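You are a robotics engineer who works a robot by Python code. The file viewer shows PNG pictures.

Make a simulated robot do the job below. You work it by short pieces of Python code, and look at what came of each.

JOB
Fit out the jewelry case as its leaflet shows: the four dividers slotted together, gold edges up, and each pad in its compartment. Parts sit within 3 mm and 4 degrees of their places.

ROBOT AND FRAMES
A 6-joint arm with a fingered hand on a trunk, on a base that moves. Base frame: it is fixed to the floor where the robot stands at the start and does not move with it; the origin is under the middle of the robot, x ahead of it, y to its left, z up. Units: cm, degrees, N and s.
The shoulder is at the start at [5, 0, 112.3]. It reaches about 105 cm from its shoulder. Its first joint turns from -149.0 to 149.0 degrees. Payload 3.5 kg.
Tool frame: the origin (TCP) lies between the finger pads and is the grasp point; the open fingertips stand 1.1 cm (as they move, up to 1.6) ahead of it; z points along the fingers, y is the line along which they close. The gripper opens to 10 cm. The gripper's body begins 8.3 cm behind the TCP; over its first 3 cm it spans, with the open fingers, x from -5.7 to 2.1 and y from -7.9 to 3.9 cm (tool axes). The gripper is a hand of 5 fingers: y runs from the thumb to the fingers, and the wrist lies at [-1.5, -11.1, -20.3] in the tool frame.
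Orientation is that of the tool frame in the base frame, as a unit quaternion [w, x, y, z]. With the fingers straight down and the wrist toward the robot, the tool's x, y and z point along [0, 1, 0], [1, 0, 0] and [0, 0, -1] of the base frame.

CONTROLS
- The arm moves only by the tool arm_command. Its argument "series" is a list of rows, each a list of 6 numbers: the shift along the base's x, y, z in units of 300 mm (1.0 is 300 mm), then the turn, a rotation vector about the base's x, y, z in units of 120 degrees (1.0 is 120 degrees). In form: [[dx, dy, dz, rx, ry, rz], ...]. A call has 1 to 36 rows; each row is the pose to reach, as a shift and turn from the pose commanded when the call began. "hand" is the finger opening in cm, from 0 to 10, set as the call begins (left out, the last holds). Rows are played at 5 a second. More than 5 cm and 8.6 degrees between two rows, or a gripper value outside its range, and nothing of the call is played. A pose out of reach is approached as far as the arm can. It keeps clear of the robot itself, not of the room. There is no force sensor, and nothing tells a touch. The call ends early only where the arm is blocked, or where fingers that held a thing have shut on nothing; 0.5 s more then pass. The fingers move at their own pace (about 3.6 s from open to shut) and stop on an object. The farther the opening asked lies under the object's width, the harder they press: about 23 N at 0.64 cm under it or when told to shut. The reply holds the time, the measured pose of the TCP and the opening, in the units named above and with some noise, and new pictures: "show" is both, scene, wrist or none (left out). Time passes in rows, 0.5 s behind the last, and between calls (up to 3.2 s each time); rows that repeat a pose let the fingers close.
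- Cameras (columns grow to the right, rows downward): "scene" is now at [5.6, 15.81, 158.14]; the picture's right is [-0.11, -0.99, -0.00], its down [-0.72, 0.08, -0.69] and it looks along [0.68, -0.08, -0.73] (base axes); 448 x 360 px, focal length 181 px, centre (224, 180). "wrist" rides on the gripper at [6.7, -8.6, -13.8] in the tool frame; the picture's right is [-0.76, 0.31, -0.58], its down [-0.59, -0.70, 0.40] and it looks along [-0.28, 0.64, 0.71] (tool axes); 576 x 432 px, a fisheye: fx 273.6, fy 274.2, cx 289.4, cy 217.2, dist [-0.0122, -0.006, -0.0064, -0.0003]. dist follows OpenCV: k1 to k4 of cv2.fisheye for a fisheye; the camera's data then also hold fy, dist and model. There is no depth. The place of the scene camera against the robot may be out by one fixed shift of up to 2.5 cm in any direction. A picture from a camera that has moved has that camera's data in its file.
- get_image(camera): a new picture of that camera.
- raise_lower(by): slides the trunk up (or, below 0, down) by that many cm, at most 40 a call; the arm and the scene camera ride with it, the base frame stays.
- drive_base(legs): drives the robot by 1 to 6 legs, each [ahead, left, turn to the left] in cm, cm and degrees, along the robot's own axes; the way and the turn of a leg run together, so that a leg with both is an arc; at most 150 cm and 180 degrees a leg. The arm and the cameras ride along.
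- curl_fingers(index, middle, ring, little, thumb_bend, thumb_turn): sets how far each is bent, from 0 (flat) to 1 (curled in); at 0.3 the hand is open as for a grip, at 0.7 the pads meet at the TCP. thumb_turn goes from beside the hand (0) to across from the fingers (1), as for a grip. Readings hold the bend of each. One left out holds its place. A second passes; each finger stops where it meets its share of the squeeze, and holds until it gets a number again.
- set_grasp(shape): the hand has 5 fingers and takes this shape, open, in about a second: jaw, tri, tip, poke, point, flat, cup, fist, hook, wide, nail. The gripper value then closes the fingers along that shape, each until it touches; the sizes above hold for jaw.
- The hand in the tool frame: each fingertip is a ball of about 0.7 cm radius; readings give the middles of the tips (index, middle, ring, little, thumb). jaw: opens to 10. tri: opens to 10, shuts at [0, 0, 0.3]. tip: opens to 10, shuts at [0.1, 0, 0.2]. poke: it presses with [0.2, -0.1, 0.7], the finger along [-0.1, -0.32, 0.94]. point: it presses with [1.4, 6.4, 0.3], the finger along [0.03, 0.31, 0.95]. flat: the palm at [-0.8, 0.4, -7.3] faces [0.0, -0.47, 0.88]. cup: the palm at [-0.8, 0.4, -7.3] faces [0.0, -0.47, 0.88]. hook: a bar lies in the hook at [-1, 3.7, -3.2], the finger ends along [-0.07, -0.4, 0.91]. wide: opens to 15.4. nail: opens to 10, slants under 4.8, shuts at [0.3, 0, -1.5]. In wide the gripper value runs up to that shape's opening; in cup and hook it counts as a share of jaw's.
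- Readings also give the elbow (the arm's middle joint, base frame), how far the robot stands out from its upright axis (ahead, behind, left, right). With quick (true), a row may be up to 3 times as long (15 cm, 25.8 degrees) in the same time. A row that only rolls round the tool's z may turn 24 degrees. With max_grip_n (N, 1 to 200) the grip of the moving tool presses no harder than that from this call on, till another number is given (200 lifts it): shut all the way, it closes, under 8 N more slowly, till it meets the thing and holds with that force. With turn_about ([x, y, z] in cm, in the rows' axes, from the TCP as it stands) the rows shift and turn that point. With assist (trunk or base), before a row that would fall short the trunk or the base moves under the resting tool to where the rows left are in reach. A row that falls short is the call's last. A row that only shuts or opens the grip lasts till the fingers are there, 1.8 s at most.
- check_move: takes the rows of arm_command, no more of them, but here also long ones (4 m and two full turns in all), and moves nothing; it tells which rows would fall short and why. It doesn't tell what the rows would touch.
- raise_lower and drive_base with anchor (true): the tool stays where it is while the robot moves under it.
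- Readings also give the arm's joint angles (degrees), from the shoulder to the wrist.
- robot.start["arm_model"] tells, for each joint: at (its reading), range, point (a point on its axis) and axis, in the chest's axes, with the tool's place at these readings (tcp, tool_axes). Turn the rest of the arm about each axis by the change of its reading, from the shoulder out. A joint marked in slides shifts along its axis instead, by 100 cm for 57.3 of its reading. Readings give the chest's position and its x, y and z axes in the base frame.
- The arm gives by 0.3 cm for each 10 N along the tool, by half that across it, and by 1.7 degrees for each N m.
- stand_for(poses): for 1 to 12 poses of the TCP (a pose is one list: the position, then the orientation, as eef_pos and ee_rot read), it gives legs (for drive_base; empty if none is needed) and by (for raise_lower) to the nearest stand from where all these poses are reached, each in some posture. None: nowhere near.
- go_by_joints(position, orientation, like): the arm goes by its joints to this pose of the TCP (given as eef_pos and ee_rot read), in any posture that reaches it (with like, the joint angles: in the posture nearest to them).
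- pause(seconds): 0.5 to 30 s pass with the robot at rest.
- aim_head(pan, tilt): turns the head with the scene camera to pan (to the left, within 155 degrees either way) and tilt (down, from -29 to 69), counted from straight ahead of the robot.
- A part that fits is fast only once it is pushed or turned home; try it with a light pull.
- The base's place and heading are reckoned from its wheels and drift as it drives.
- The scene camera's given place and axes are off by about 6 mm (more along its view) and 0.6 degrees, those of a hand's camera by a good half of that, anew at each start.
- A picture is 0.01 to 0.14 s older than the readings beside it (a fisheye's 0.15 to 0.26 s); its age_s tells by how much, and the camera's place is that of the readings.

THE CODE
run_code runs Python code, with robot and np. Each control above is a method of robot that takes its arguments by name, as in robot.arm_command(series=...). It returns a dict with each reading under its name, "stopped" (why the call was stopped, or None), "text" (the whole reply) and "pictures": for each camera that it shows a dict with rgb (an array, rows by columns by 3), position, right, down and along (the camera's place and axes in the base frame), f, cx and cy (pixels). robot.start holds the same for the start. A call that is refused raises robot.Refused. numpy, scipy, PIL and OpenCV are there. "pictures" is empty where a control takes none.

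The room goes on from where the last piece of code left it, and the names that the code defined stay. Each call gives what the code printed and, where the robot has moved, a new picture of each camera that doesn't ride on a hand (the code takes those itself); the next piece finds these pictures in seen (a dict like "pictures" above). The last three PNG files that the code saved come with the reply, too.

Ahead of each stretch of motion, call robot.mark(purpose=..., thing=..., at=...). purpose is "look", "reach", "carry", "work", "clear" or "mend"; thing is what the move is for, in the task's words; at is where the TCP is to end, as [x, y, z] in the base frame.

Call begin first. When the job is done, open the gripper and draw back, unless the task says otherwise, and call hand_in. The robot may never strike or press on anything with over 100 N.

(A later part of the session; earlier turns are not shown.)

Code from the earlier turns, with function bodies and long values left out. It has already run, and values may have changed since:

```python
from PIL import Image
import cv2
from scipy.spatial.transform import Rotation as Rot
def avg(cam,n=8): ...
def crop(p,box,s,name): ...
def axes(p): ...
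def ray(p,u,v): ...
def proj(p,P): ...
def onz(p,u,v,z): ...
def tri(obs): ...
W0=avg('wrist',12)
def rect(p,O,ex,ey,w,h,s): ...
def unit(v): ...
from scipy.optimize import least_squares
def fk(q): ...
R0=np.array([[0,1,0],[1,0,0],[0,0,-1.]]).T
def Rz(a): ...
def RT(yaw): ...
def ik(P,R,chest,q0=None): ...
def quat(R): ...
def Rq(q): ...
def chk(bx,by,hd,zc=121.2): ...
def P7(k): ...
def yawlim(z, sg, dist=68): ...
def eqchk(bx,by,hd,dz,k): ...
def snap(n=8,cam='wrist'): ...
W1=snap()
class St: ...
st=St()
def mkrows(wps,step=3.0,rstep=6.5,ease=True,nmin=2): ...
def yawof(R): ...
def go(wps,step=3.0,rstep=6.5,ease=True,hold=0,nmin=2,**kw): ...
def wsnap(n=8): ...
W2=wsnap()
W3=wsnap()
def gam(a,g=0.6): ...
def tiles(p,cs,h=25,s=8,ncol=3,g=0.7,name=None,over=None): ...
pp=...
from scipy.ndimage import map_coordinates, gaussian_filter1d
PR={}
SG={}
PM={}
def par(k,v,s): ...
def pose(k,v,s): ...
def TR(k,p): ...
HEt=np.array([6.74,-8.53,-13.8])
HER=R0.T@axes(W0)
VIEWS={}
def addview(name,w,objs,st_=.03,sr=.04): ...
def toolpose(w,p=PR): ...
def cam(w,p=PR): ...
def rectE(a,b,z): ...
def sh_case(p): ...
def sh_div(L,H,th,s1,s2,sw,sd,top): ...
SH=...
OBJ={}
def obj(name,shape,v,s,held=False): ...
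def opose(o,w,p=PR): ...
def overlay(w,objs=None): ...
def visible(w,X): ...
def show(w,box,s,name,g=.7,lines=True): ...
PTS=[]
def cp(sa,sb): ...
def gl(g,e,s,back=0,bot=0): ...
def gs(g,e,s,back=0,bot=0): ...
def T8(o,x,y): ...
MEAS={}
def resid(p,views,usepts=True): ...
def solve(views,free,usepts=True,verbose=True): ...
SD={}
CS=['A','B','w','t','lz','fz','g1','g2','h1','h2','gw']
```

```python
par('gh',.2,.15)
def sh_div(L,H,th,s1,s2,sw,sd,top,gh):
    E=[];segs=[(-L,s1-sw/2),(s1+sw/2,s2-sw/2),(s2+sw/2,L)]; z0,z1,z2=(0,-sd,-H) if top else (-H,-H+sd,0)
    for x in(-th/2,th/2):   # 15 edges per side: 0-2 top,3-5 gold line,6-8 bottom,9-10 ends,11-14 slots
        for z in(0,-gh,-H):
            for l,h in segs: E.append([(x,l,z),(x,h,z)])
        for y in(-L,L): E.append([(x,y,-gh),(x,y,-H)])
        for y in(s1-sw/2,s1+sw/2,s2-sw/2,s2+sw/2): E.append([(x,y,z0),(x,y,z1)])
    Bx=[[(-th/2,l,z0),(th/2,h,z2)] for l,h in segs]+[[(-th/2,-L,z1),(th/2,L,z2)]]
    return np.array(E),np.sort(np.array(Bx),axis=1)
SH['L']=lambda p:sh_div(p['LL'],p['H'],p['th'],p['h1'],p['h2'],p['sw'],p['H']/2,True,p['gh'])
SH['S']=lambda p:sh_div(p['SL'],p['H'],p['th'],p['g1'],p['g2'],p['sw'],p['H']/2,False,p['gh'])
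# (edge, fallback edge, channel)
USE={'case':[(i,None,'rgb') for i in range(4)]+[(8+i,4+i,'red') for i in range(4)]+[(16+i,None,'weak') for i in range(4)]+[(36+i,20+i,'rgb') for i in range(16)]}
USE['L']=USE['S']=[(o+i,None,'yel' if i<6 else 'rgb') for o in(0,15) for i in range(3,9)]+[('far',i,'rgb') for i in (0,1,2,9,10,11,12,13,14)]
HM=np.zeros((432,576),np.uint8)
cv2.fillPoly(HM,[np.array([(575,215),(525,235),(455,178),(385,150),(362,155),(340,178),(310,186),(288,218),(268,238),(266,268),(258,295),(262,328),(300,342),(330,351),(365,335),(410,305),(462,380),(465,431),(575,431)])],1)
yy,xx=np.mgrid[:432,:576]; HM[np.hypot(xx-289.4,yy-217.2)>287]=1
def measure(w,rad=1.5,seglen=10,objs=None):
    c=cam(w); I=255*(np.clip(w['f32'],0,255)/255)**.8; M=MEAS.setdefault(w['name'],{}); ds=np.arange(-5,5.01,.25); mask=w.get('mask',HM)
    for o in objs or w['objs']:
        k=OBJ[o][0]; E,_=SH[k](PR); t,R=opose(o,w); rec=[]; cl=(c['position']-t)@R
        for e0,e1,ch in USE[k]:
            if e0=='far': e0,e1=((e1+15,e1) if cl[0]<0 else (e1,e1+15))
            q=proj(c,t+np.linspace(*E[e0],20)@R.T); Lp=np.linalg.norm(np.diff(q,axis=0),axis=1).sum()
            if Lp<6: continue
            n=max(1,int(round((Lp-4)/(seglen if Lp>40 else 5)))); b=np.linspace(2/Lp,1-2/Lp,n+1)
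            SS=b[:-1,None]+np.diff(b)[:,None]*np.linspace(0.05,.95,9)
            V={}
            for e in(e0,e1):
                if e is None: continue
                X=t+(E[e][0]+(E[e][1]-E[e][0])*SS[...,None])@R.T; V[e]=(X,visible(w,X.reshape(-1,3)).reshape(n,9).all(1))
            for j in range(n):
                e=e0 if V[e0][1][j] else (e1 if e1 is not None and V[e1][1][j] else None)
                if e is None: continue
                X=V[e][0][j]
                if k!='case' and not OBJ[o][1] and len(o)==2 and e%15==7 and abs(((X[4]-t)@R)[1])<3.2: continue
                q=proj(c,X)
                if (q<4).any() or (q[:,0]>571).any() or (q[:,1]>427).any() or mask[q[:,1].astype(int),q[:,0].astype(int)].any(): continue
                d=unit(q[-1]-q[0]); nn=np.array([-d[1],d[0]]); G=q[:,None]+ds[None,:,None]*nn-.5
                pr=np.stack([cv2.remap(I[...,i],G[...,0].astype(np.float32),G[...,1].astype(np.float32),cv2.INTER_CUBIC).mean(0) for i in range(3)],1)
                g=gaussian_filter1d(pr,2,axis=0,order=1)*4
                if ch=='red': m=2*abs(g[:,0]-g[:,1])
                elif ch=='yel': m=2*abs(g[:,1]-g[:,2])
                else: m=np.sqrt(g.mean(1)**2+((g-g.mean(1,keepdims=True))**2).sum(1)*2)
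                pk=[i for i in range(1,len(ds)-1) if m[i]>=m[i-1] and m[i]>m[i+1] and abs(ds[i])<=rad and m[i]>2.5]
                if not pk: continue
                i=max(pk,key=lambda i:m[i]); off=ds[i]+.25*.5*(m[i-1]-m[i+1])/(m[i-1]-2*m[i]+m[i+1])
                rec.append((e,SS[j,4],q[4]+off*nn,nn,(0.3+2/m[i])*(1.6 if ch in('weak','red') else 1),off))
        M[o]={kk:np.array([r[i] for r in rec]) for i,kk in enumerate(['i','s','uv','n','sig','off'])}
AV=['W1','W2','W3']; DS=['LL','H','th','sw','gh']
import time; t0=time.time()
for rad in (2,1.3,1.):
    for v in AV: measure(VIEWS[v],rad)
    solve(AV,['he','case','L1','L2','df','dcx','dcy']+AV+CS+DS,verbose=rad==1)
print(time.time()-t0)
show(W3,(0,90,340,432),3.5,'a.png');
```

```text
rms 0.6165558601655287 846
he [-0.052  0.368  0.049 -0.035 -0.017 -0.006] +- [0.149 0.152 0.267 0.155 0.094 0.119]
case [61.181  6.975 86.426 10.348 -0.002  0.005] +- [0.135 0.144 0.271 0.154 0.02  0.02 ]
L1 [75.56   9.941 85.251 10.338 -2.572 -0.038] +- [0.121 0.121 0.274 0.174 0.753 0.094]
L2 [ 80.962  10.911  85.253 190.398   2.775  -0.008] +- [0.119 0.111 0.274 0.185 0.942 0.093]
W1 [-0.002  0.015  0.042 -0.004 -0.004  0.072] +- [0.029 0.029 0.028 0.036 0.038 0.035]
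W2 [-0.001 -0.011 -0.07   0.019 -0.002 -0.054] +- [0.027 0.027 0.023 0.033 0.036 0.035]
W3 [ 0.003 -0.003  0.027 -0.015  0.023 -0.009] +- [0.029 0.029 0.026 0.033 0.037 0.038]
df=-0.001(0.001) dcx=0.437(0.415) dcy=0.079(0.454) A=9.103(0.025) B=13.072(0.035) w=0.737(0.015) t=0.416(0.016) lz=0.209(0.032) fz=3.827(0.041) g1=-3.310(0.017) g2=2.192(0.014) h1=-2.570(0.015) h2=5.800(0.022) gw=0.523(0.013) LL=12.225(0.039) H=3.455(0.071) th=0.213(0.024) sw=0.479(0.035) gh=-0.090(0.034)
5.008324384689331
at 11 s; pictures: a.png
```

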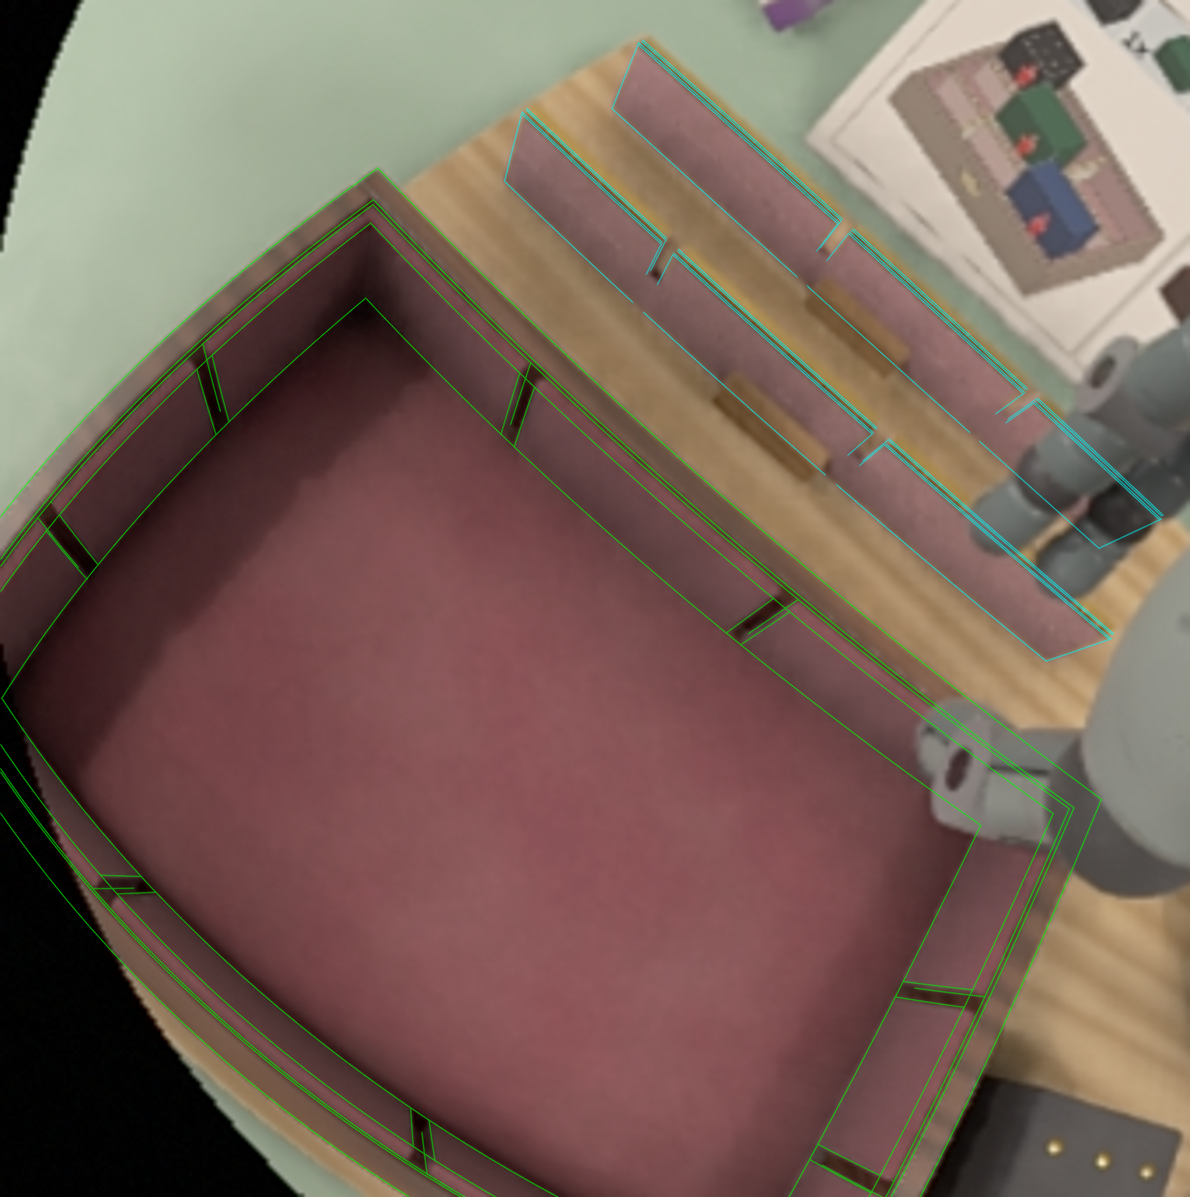

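```python
r=go([((74.5,8.8,90),RT(11)),((75.65,9.95,87.4),RT(10.3))],step=2.5); 
W4=wsnap(); addview('W4',W4,['case','L1','L2']); print(W4['TP'],yawof(W4['TR']))
USE['L']=USE['S']=[(o+i,None,'yel' if 3<=i<6 else 'rgb') for o in(0,15) for i in range(0,9)]+[('far',i,'rgb') for i in (9,10,11,12,13,14)]
par('gh',.15,.1); par('th',.3,.02)
for k in('L1','L2'): par(k+'.pit',0,.5)
PR['L1.x']=75.7;PR['L2.x']=81.15
def tipsO(w):
    c=cam(w); P,R=toolpose(w); O=[]
    for i in(0,1,4):
        X=P+R@np.array(w['read']['fingertips'][i]); d=unit(X-c['position']); a=unit(np.cross(d,[0,0,1.])); b=np.cross(d,a); t=np.linspace(0,2*np.pi,40)[:,None]
        O.append((X+.7*(a*np.cos(t)+b*np.sin(t)),(255,0,0)))
    return O
crop(W4,(0,0,576,432),2,'a.png')
c=cam(W4); t,R=TR('L1',PR)
tiles(c,[(290,238),(305,250),(272,303)]+[proj(c,t+R@np.array([0,y,-1.3])) for y in (12.2,5.8,-12.2)],over=tipsO(W4),name='b.png');
```

```text
6 rows; stopped None | cmd [75.65  9.95 87.4 ] [10.3  0.   0. ] | read [75.6, 10.16, 87.5] [10.55  -0.015  0.161] gap 2.94 J [9.4, 79.2, 0.0, 12.6, -24.7, -49.4, 43.5]
cam in read tool [  6.722  -8.68  -13.903]  in cmd tool [  6.86   -8.724 -14.02 ] [0. 0. 0.]
[75.411 10.117 87.571] [10.428  0.109  0.283]
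at 13 s; pictures: scene, a.png, b.png
```

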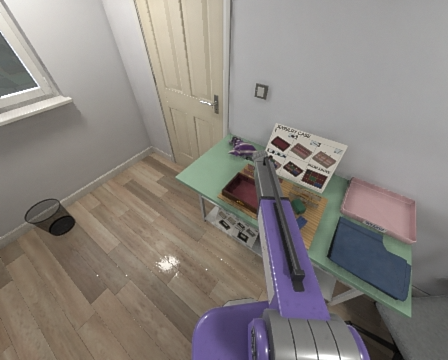

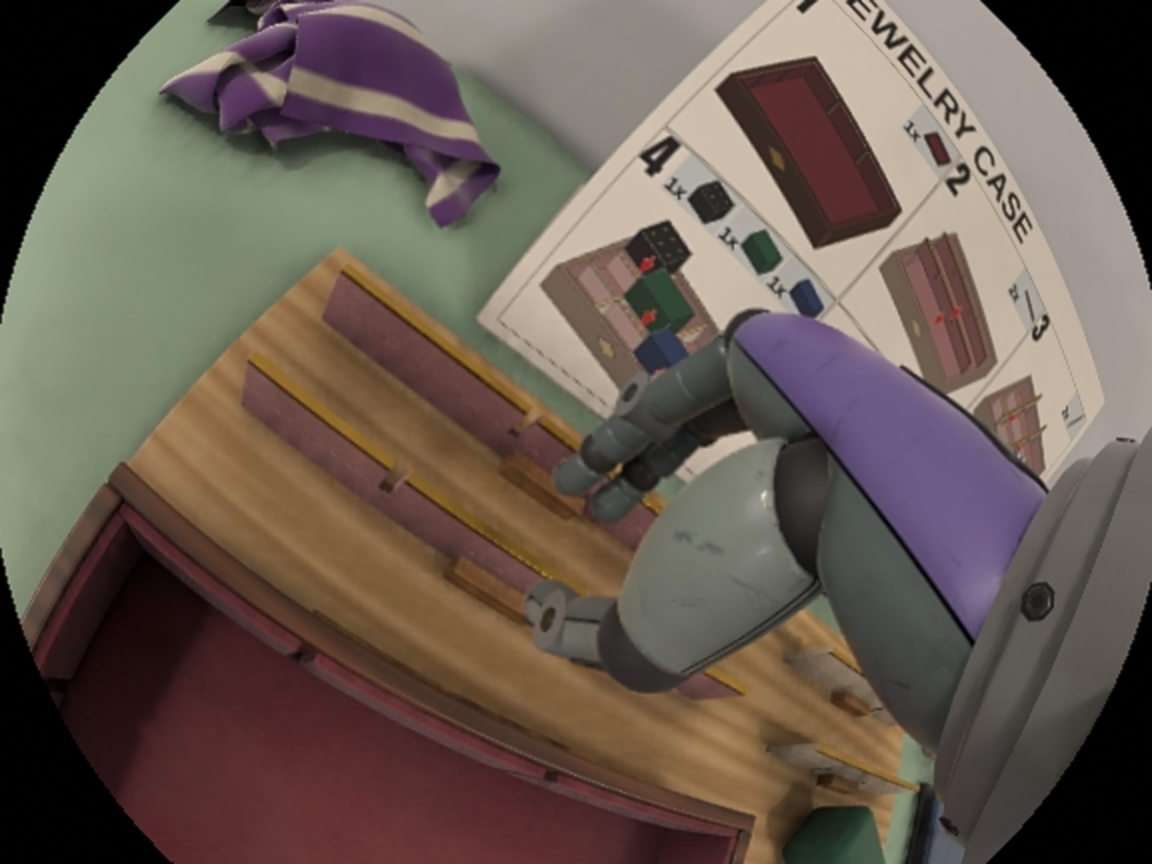

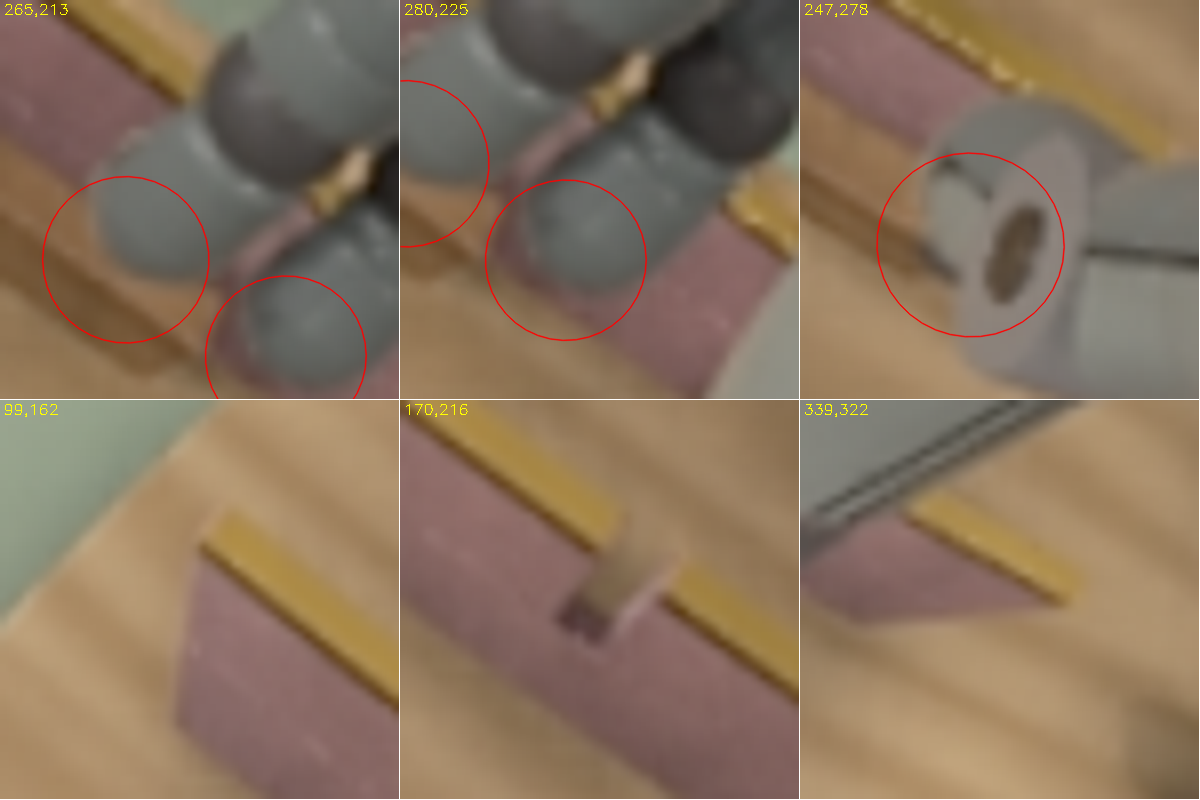

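```python
Wb=snap(); print(W4['position'],Wb['position'],W4['along'],Wb['along'],W4['read']['t'])
g=lambda w:cv2.cvtColor(w['f32'],cv2.COLOR_RGB2GRAY)
print(cv2.phaseCorrelate(g(W4)[100:356,10:266].copy(),g(Wb)[100:356,10:266].copy(),cv2.createHanningWindow((256,256),cv2.CV_32F)))
AV=['W1','W2','W3','W4']
for v in AV:
    for n in 'xyz': SG[v+'.'+n]=.06
    for n in ('yaw','pit','rol'): SG[v+'.'+n]=.1
def fit(AV,free,rads=(2,1.3,1.),mv=None,usepts=False):
    for rad in rads:
        for v in mv or AV: measure(VIEWS[v],rad)
        solve(AV,free,usepts=usepts,verbose=rad==rads[-1])
fit(AV,['he','case','L1','L2','df','dcx','dcy']+AV+CS+DS,rads=(2.5,1.8,1.3,1.))
show(W4,(0,120,400,432),3,'a.png');
```

```text
[ 65.84  15.14 101.42] [ 65.84  15.14 101.42] [ 0.68  -0.16  -0.715] [ 0.68  -0.16  -0.715] 12.7
((-0.006398195881416768, -0.005242608494228307), 0.9883633706485853)
rms 0.5882739444559247 1104
he [-0.033  0.234  0.043 -0.161  0.014  0.105] +- [0.185 0.185 0.267 0.189 0.098 0.116]
case [61.002  6.94  86.319 10.449  0.002 -0.   ] +- [0.177 0.189 0.272 0.188 0.02  0.02 ]
L1 [75.594  9.969 85.271 10.487 -0.348  0.001] +- [0.153 0.159 0.273 0.195 0.278 0.082]
L2 [ 80.954  10.974  85.302 190.489   0.512   0.036] +- [0.149 0.149 0.275 0.212 0.369 0.091]
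W1 [-0.005  0.     0.043 -0.007 -0.042  0.14 ] +- [0.056 0.054 0.054 0.069 0.085 0.075]
W2 [ 0.004  0.017 -0.104  0.015  0.047 -0.078] +- [0.049 0.046 0.04  0.06  0.074 0.071]
W3 [-0.018 -0.018 -0.024 -0.025  0.044 -0.037] +- [0.04  0.04  0.036 0.059 0.07  0.072]
W4 [ 0.02   0.002  0.083  0.027  0.009 -0.009] +- [0.046 0.046 0.042 0.06  0.08  0.079]
df=-0.000(0.001) dcx=0.342(0.408) dcy=0.146(0.421) A=9.118(0.026) B=13.097(0.038) w=0.762(0.010) t=0.389(0.012) lz=0.135(0.030) fz=3.863(0.039) g1=-3.309(0.017) g2=2.200(0.015) h1=-2.574(0.015) h2=5.791(0.021) gw=0.519(0.013) LL=12.225(0.039) H=3.564(0.032) th=0.407(0.007) sw=0.484(0.023) gh=0.169(0.009)
at 13 s; pictures: a.png
```

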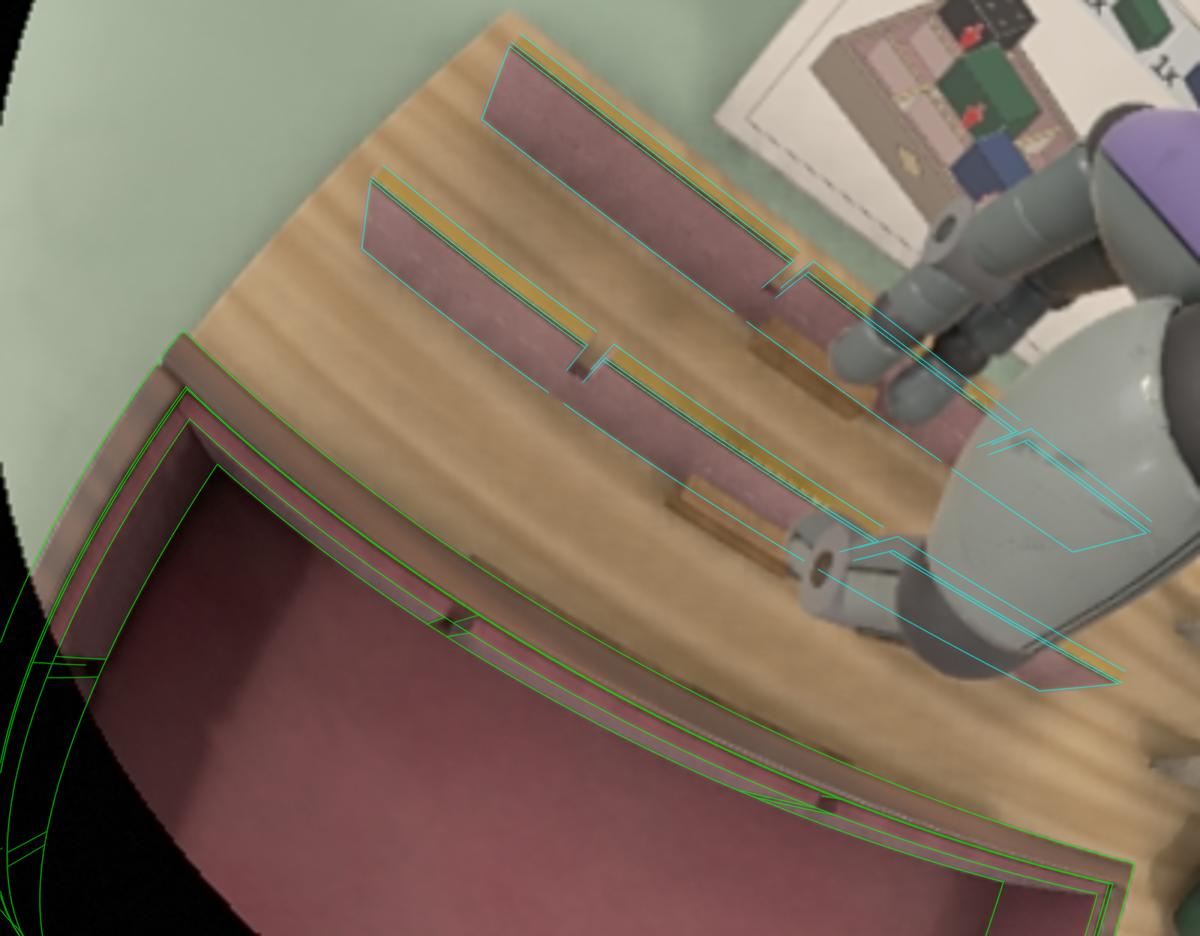

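```python
r=go([((75.68,9.9,84.35),RT(10.35))],step=1.5)
r=go([(st.P,st.R)],nmin=1,hand=0,max_grip_n=15); print(r['fingertips'],r['bend'])
W5=wsnap(); obj('L1g','L',[PR['L1.'+k] for k in ['x','y','z','yaw','pit','rol']],[.3,.2,.05,3,5,.5]); addview('W5',W5,['case','L1g','L2'],.06,.1); print(W5['TP'],yawof(W5['TR']))
show(W5,(0,120,400,432),3,'a.png'); tiles(cam(W5),[(283,275)],h=45,s=10,ncol=1,over=tipsO(W5),name='b.png');
```

```text
4 rows; stopped None | cmd [75.68  9.9  84.35] [10.35  0.    0.  ] | read [75.57, 10.05, 84.63] [10.55  -0.015  0.161] gap 2.94 J [9.5, 76.7, 0.0, 12.9, -25.6, -47.1, 44.8]
1 rows; stopped None | cmd [75.68  9.9  84.35] [10.35  0.    0.  ] | read [75.59, 10.04, 84.62] [10.623 -0.015  0.161] gap 0.54 J [9.5, 76.7, 0.0, 12.9, -25.6, -47.0, 44.8]
[[0.77, 0.87, 0.2], [-0.68, 0.48, 0.46], [-2.31, -1.87, -4.78], [-3.19, -1.79, -5.68], [0.18, -0.62, 0.21]] [0.71, 0.7, 0.98, 1.0, 0.69, 1.0]
cam in read tool [  6.597  -8.656 -13.674]  in cmd tool [  6.671  -8.754 -13.96 ] [0. 0. 0.]
[75.48   9.913 84.472] [10.623  0.008  0.317]
at 17 s; pictures: scene, a.png, b.png
```

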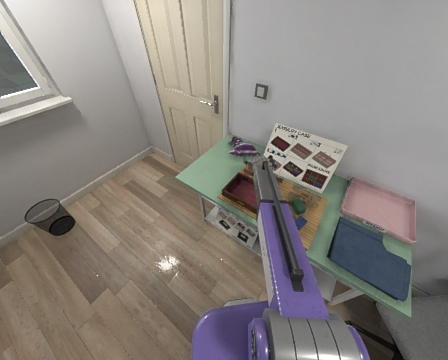

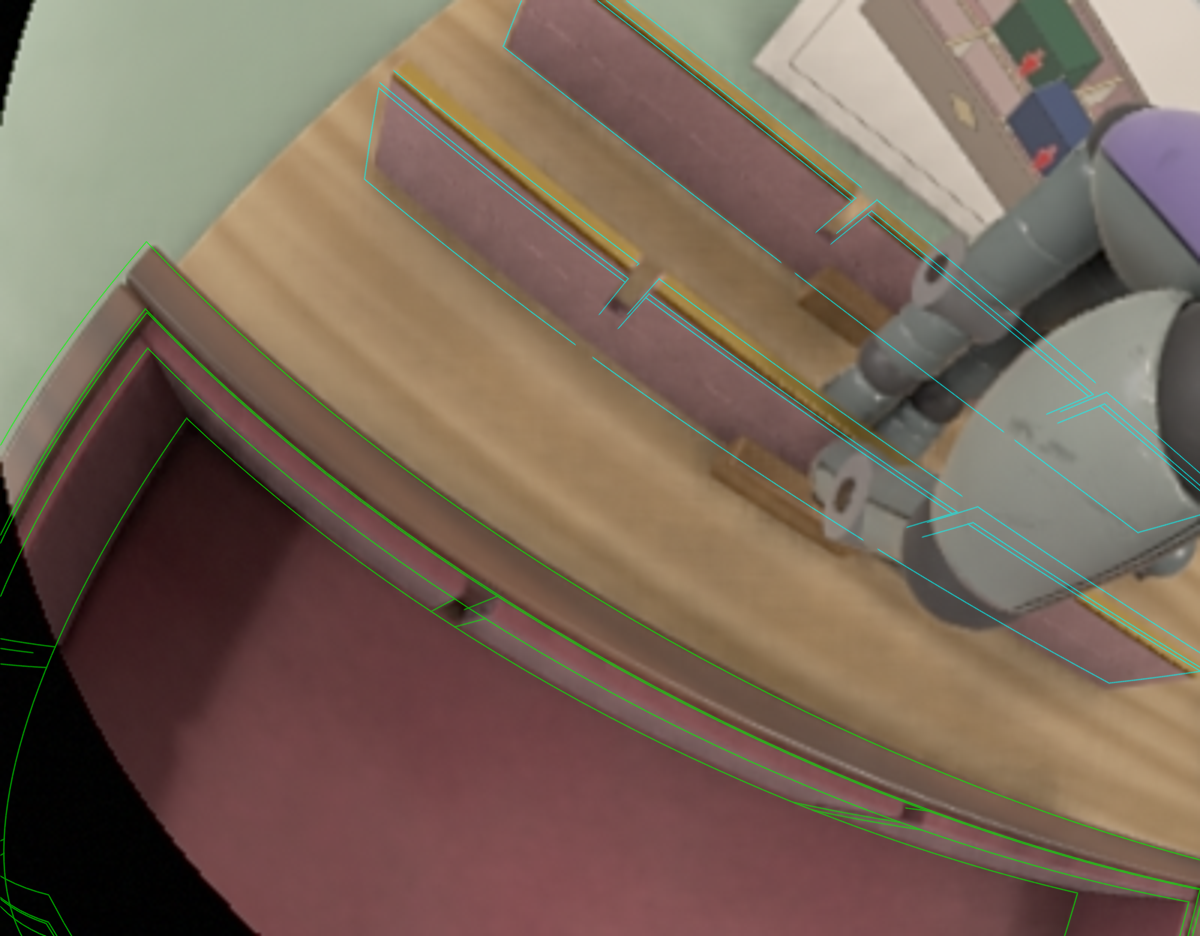

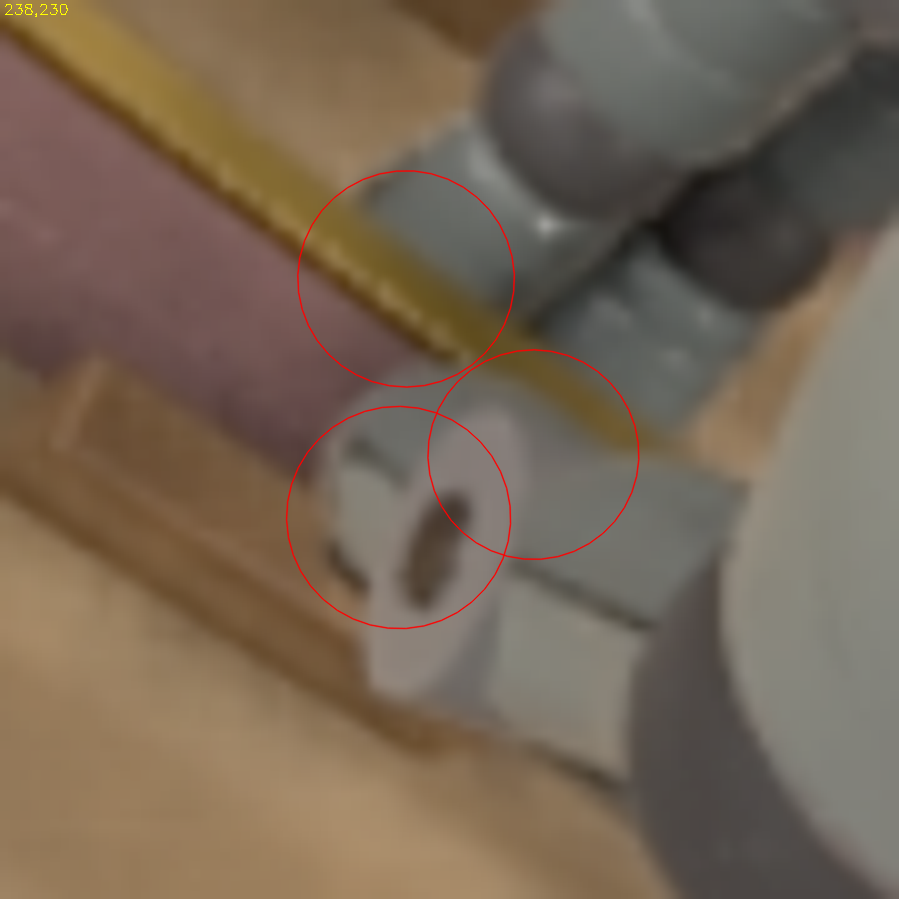

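```python
HM2=np.zeros((432,576),np.uint8)
cv2.fillPoly(HM2,[np.array([(575,215),(525,235),(455,178),(385,150),(355,153),(325,185),(300,200),(283,228),(268,250),(264,275),(270,302),(295,312),(305,328),(330,334),(365,321),(395,316),(412,300),(462,380),(465,431),(575,431)])],1); HM2[np.hypot(xx-289.4,yy-217.2)>287]=1
W5['mask']=HM2
PR['L1g.x']+=.35; PR['L1g.pit']=4; PR['L1g.yaw']-=.8
AV=['W1','W2','W3','W4','W5']
fit(['W5'],['W5','L1g'],rads=(4,3,2))
fit(AV,['he','case','L1','L1g','L2','df','dcx','dcy']+AV+CS+DS,rads=(1.3,1.))
show(W5,(20,110,420,432),3,'a.png');
```

```text
rms 0.6143945870119759 311
L1g [75.574 10.046 85.316  8.968 -0.465  0.267] +- [0.016 0.018 0.027 0.083 0.204 0.149]
W5 [-0.11   0.033  0.12  -0.045  0.023  0.006] +- [0.004 0.007 0.011 0.026 0.053 0.067]

rms 0.5508631697327182 1414
he [-0.031  0.136  0.018 -0.135  0.006  0.15 ] +- [0.146 0.16  0.085 0.168 0.094 0.104]
case [60.949  6.893 86.299 10.438  0.001 -0.001] +- [0.153 0.15  0.066 0.164 0.02  0.02 ]
L1 [75.559  9.928 85.228 10.483 -0.257 -0.005] +- [0.133 0.124 0.064 0.172 0.264 0.082]
L2 [ 80.946  10.945  85.235 190.48    0.379   0.046] +- [0.13  0.116 0.066 0.191 0.354 0.09 ]
W1 [-0.011 -0.012  0.045  0.013 -0.035  0.139] +- [0.055 0.053 0.054 0.067 0.084 0.073]
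W2 [ 0.006  0.02  -0.118  0.027  0.065 -0.081] +- [0.046 0.044 0.038 0.056 0.071 0.069]
W3 [ 0.013 -0.031 -0.049 -0.014  0.059 -0.044] +- [0.033 0.034 0.032 0.053 0.066 0.068]
W4 [ 0.057 -0.006  0.053  0.021 -0.014 -0.03 ] +- [0.037 0.037 0.034 0.054 0.074 0.075]
L1g [75.54  10.01  85.27   8.981 -0.484  0.272] +- [0.133 0.123 0.049 0.186 0.32  0.164]
W5 [-0.063  0.027  0.068 -0.038 -0.014  0.015] +- [0.037 0.037 0.036 0.054 0.07  0.076]
df=0.000(0.001) dcx=0.220(0.392) dcy=0.347(0.377) A=9.126(0.022) B=13.113(0.034) w=0.773(0.008) t=0.377(0.010) lz=0.149(0.028) fz=3.871(0.035) g1=-3.310(0.016) g2=2.204(0.014) h1=-2.575(0.015) h2=5.798(0.019) gw=0.523(0.012) LL=12.242(0.034) H=3.546(0.029) th=0.413(0.006) sw=0.501(0.016) gh=0.153(0.006)
at 17 s; pictures: a.png
```

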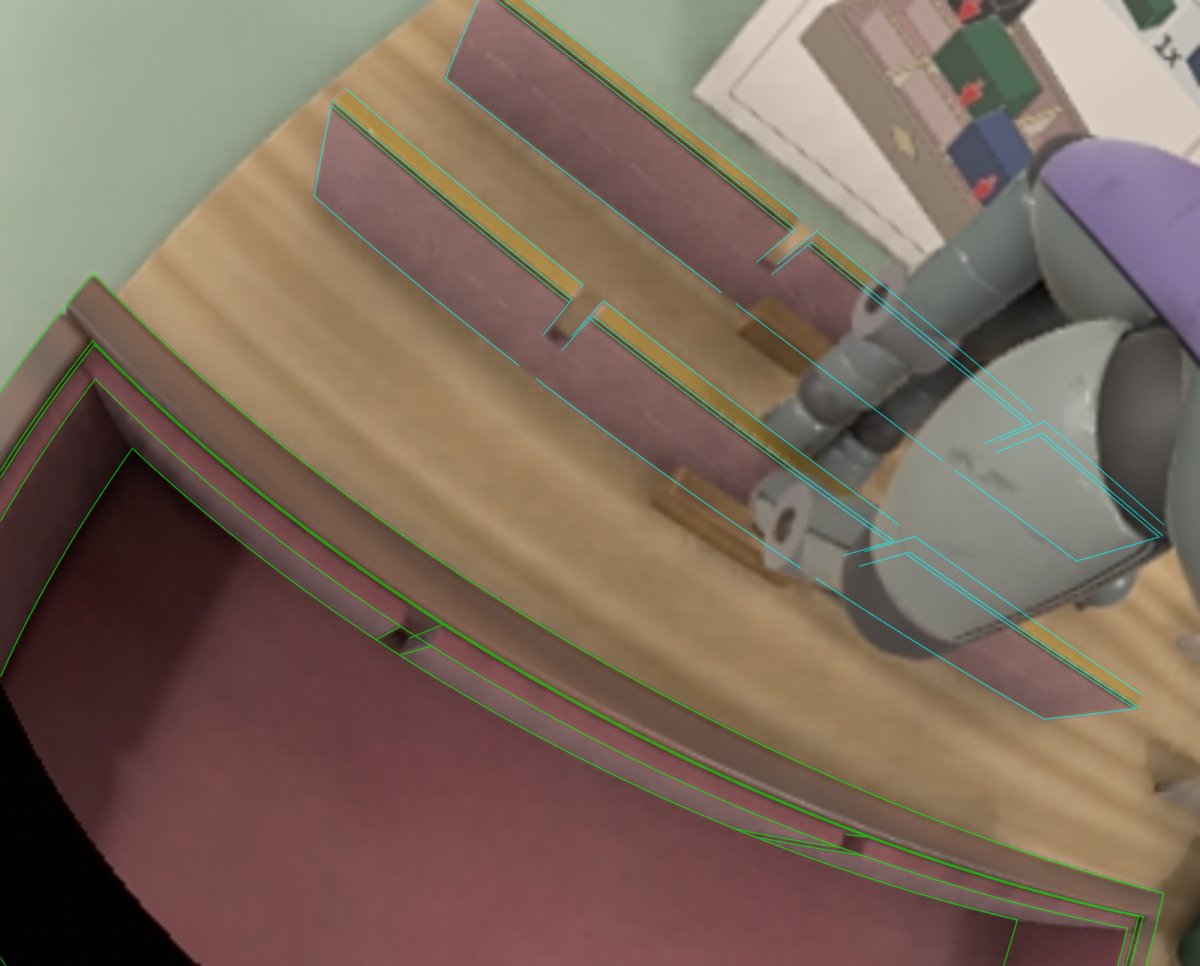

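```python
robot.mark(purpose='carry',thing='near long divider',at=[63.1,7.3,85.3])
r=go([((75.68,9.9,86.5),RT(10.35)),((75.2,9.8,90.3),RT(10.5)),((70,8.6,91.3),RT(11.2)),((63.26,7.18,90.0),RT(12))],step=1.6); print(r['fingertips'],r['bend'])
W6=wsnap(); W6['mask']=HM2
def heldfrom(name,shape,o,w,s=[.3,.2,.2,8,8,2]):
    t,R=opose(o,w); P,Rt=toolpose(w); M=Rt@R0.T
    obj(name,shape,[*(M.T@(t-P)),*Rot.from_matrix(M.T@R).as_euler('ZYX',degrees=True)],s,held=True); print(name,[round(PR[k],3) for k in PR if k.startswith(name+'.')])
heldfrom('L1h','L','L1g',W5)
addview('W6',W6,['case','L1h','L2'],.06,.1); print(W6['TP'],yawof(W6['TR']))
show(W6,(20,70,420,432),3,'a.png');
```

```text
13 rows; stopped stopped in row 9: the held thing left the tool; the commanded pose is now the measured one | cmd [63.26  7.18 90.  ] [12.  0.  0.] | read [68.74, 8.52, 91.44] [11.606 -0.266  0.217] gap 0.0 J [6.4, 81.4, 0.0, 8.7, -25.4, -52.1, 44.8]
t: 19.2
eef_pos: [68.74, 8.52, 91.44]
ee_rot: [0.0, 0.632, 0.775, 0.003]
finger_gap: 0.0
shape: tri
bend: [0.69, 0.71, 0.94, 0.96, 0.7, 1.0]
fingertips: [[0.88, 0.83, 0.19], [-0.91, 0.29, 0.38], [-2.47, -1.73, -4.08], [-3.28, -1.54, -4.94], [0.26, -0.39, 0.31]]
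joint angles: [6.4, 81.4, 0.0, 8.7, -25.4, -52.1, 44.8]
elbow: [50.87, -2.53, 113.18]
joints allow a turn about the tool's z of: [110.0, -150.0]
trunk travel left (down, up): [-70.7, 0.3]
robot x, y, heading: [11.33, -44.16, 52.3]
stands out: [80.9, 32.3, 31.4, 31.0]
chest position: [11.28, -43.91, 121.01]
chest axes: [[0.6137, 0.7896, -0.0008], [-0.7896, 0.6137, -0.0005], [0.0001, 0.001, 1.0]]
head pan, tilt: [-6.3, 46.5]
stopped in row 9: the held thing left the tool; the commanded pose is now the measured one
[[0.88, 0.83, 0.19], [-0.91, 0.29, 0.38], [-2.47, -1.73, -4.08], [-3.28, -1.54, -4.94], [0.26, -0.39, 0.31]] [0.69, 0.71, 0.94, 0.96, 0.7, 1.0]
cam in read tool [  6.591  -8.71  -13.736]  in cmd tool [  6.77  -3.09 -15.16] [0. 0. 0.]
L1h [0.133, 0.051, 0.73, -1.601, -0.484, -0.057]
[68.561  8.306 91.362] [11.394 -0.207  0.246]
at 19 s; pictures: scene, a.png
```

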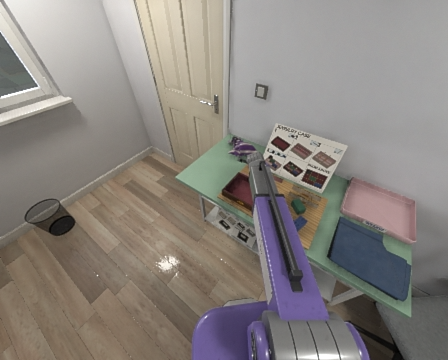

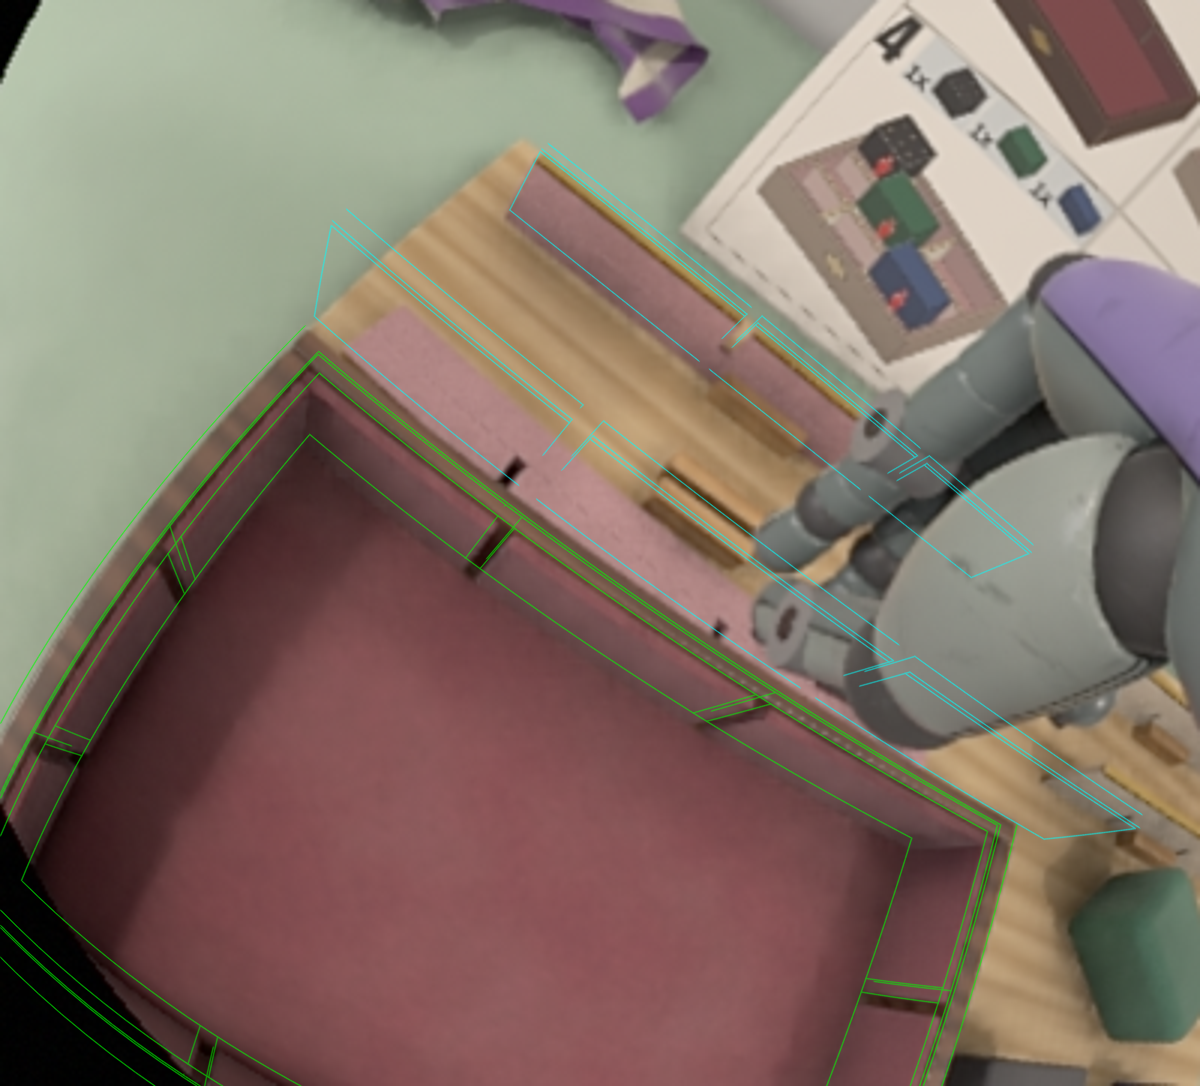

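```python
st.P=np.array(r['eef_pos']); st.R=Rq(r['ee_rot'])
W6['objs']=['case','L2']
for n in 'xyz': SG['W6.'+n]=.15
fit(['W6'],['W6'],rads=(5,3,2,1.2))
a=show(W5,(250,190,370,320),5,None,lines=False); b=show(W6,(250,190,370,320),5,None,lines=False)
c_=show(W4,(250,200,370,330),5,None,lines=False); d=show(W1,(270,150,390,280),5,None,lines=False)
Image.fromarray(np.vstack([np.hstack([a,b]),np.hstack([c_,d])])).save('a.png')
show(W6,(120,160,360,350),5,'b.png',lines=False)
S2=snap(8,'scene'); crop(S2,(210,150,310,230),10,'c.png')
```

```text
rms 0.5051113293414056 208
W6 [ 0.396  0.167  0.087 -0.01   0.021  0.008] +- [0.01  0.012 0.01  0.033 0.055 0.058]
at 19 s; pictures: a.png, b.png, c.png
```

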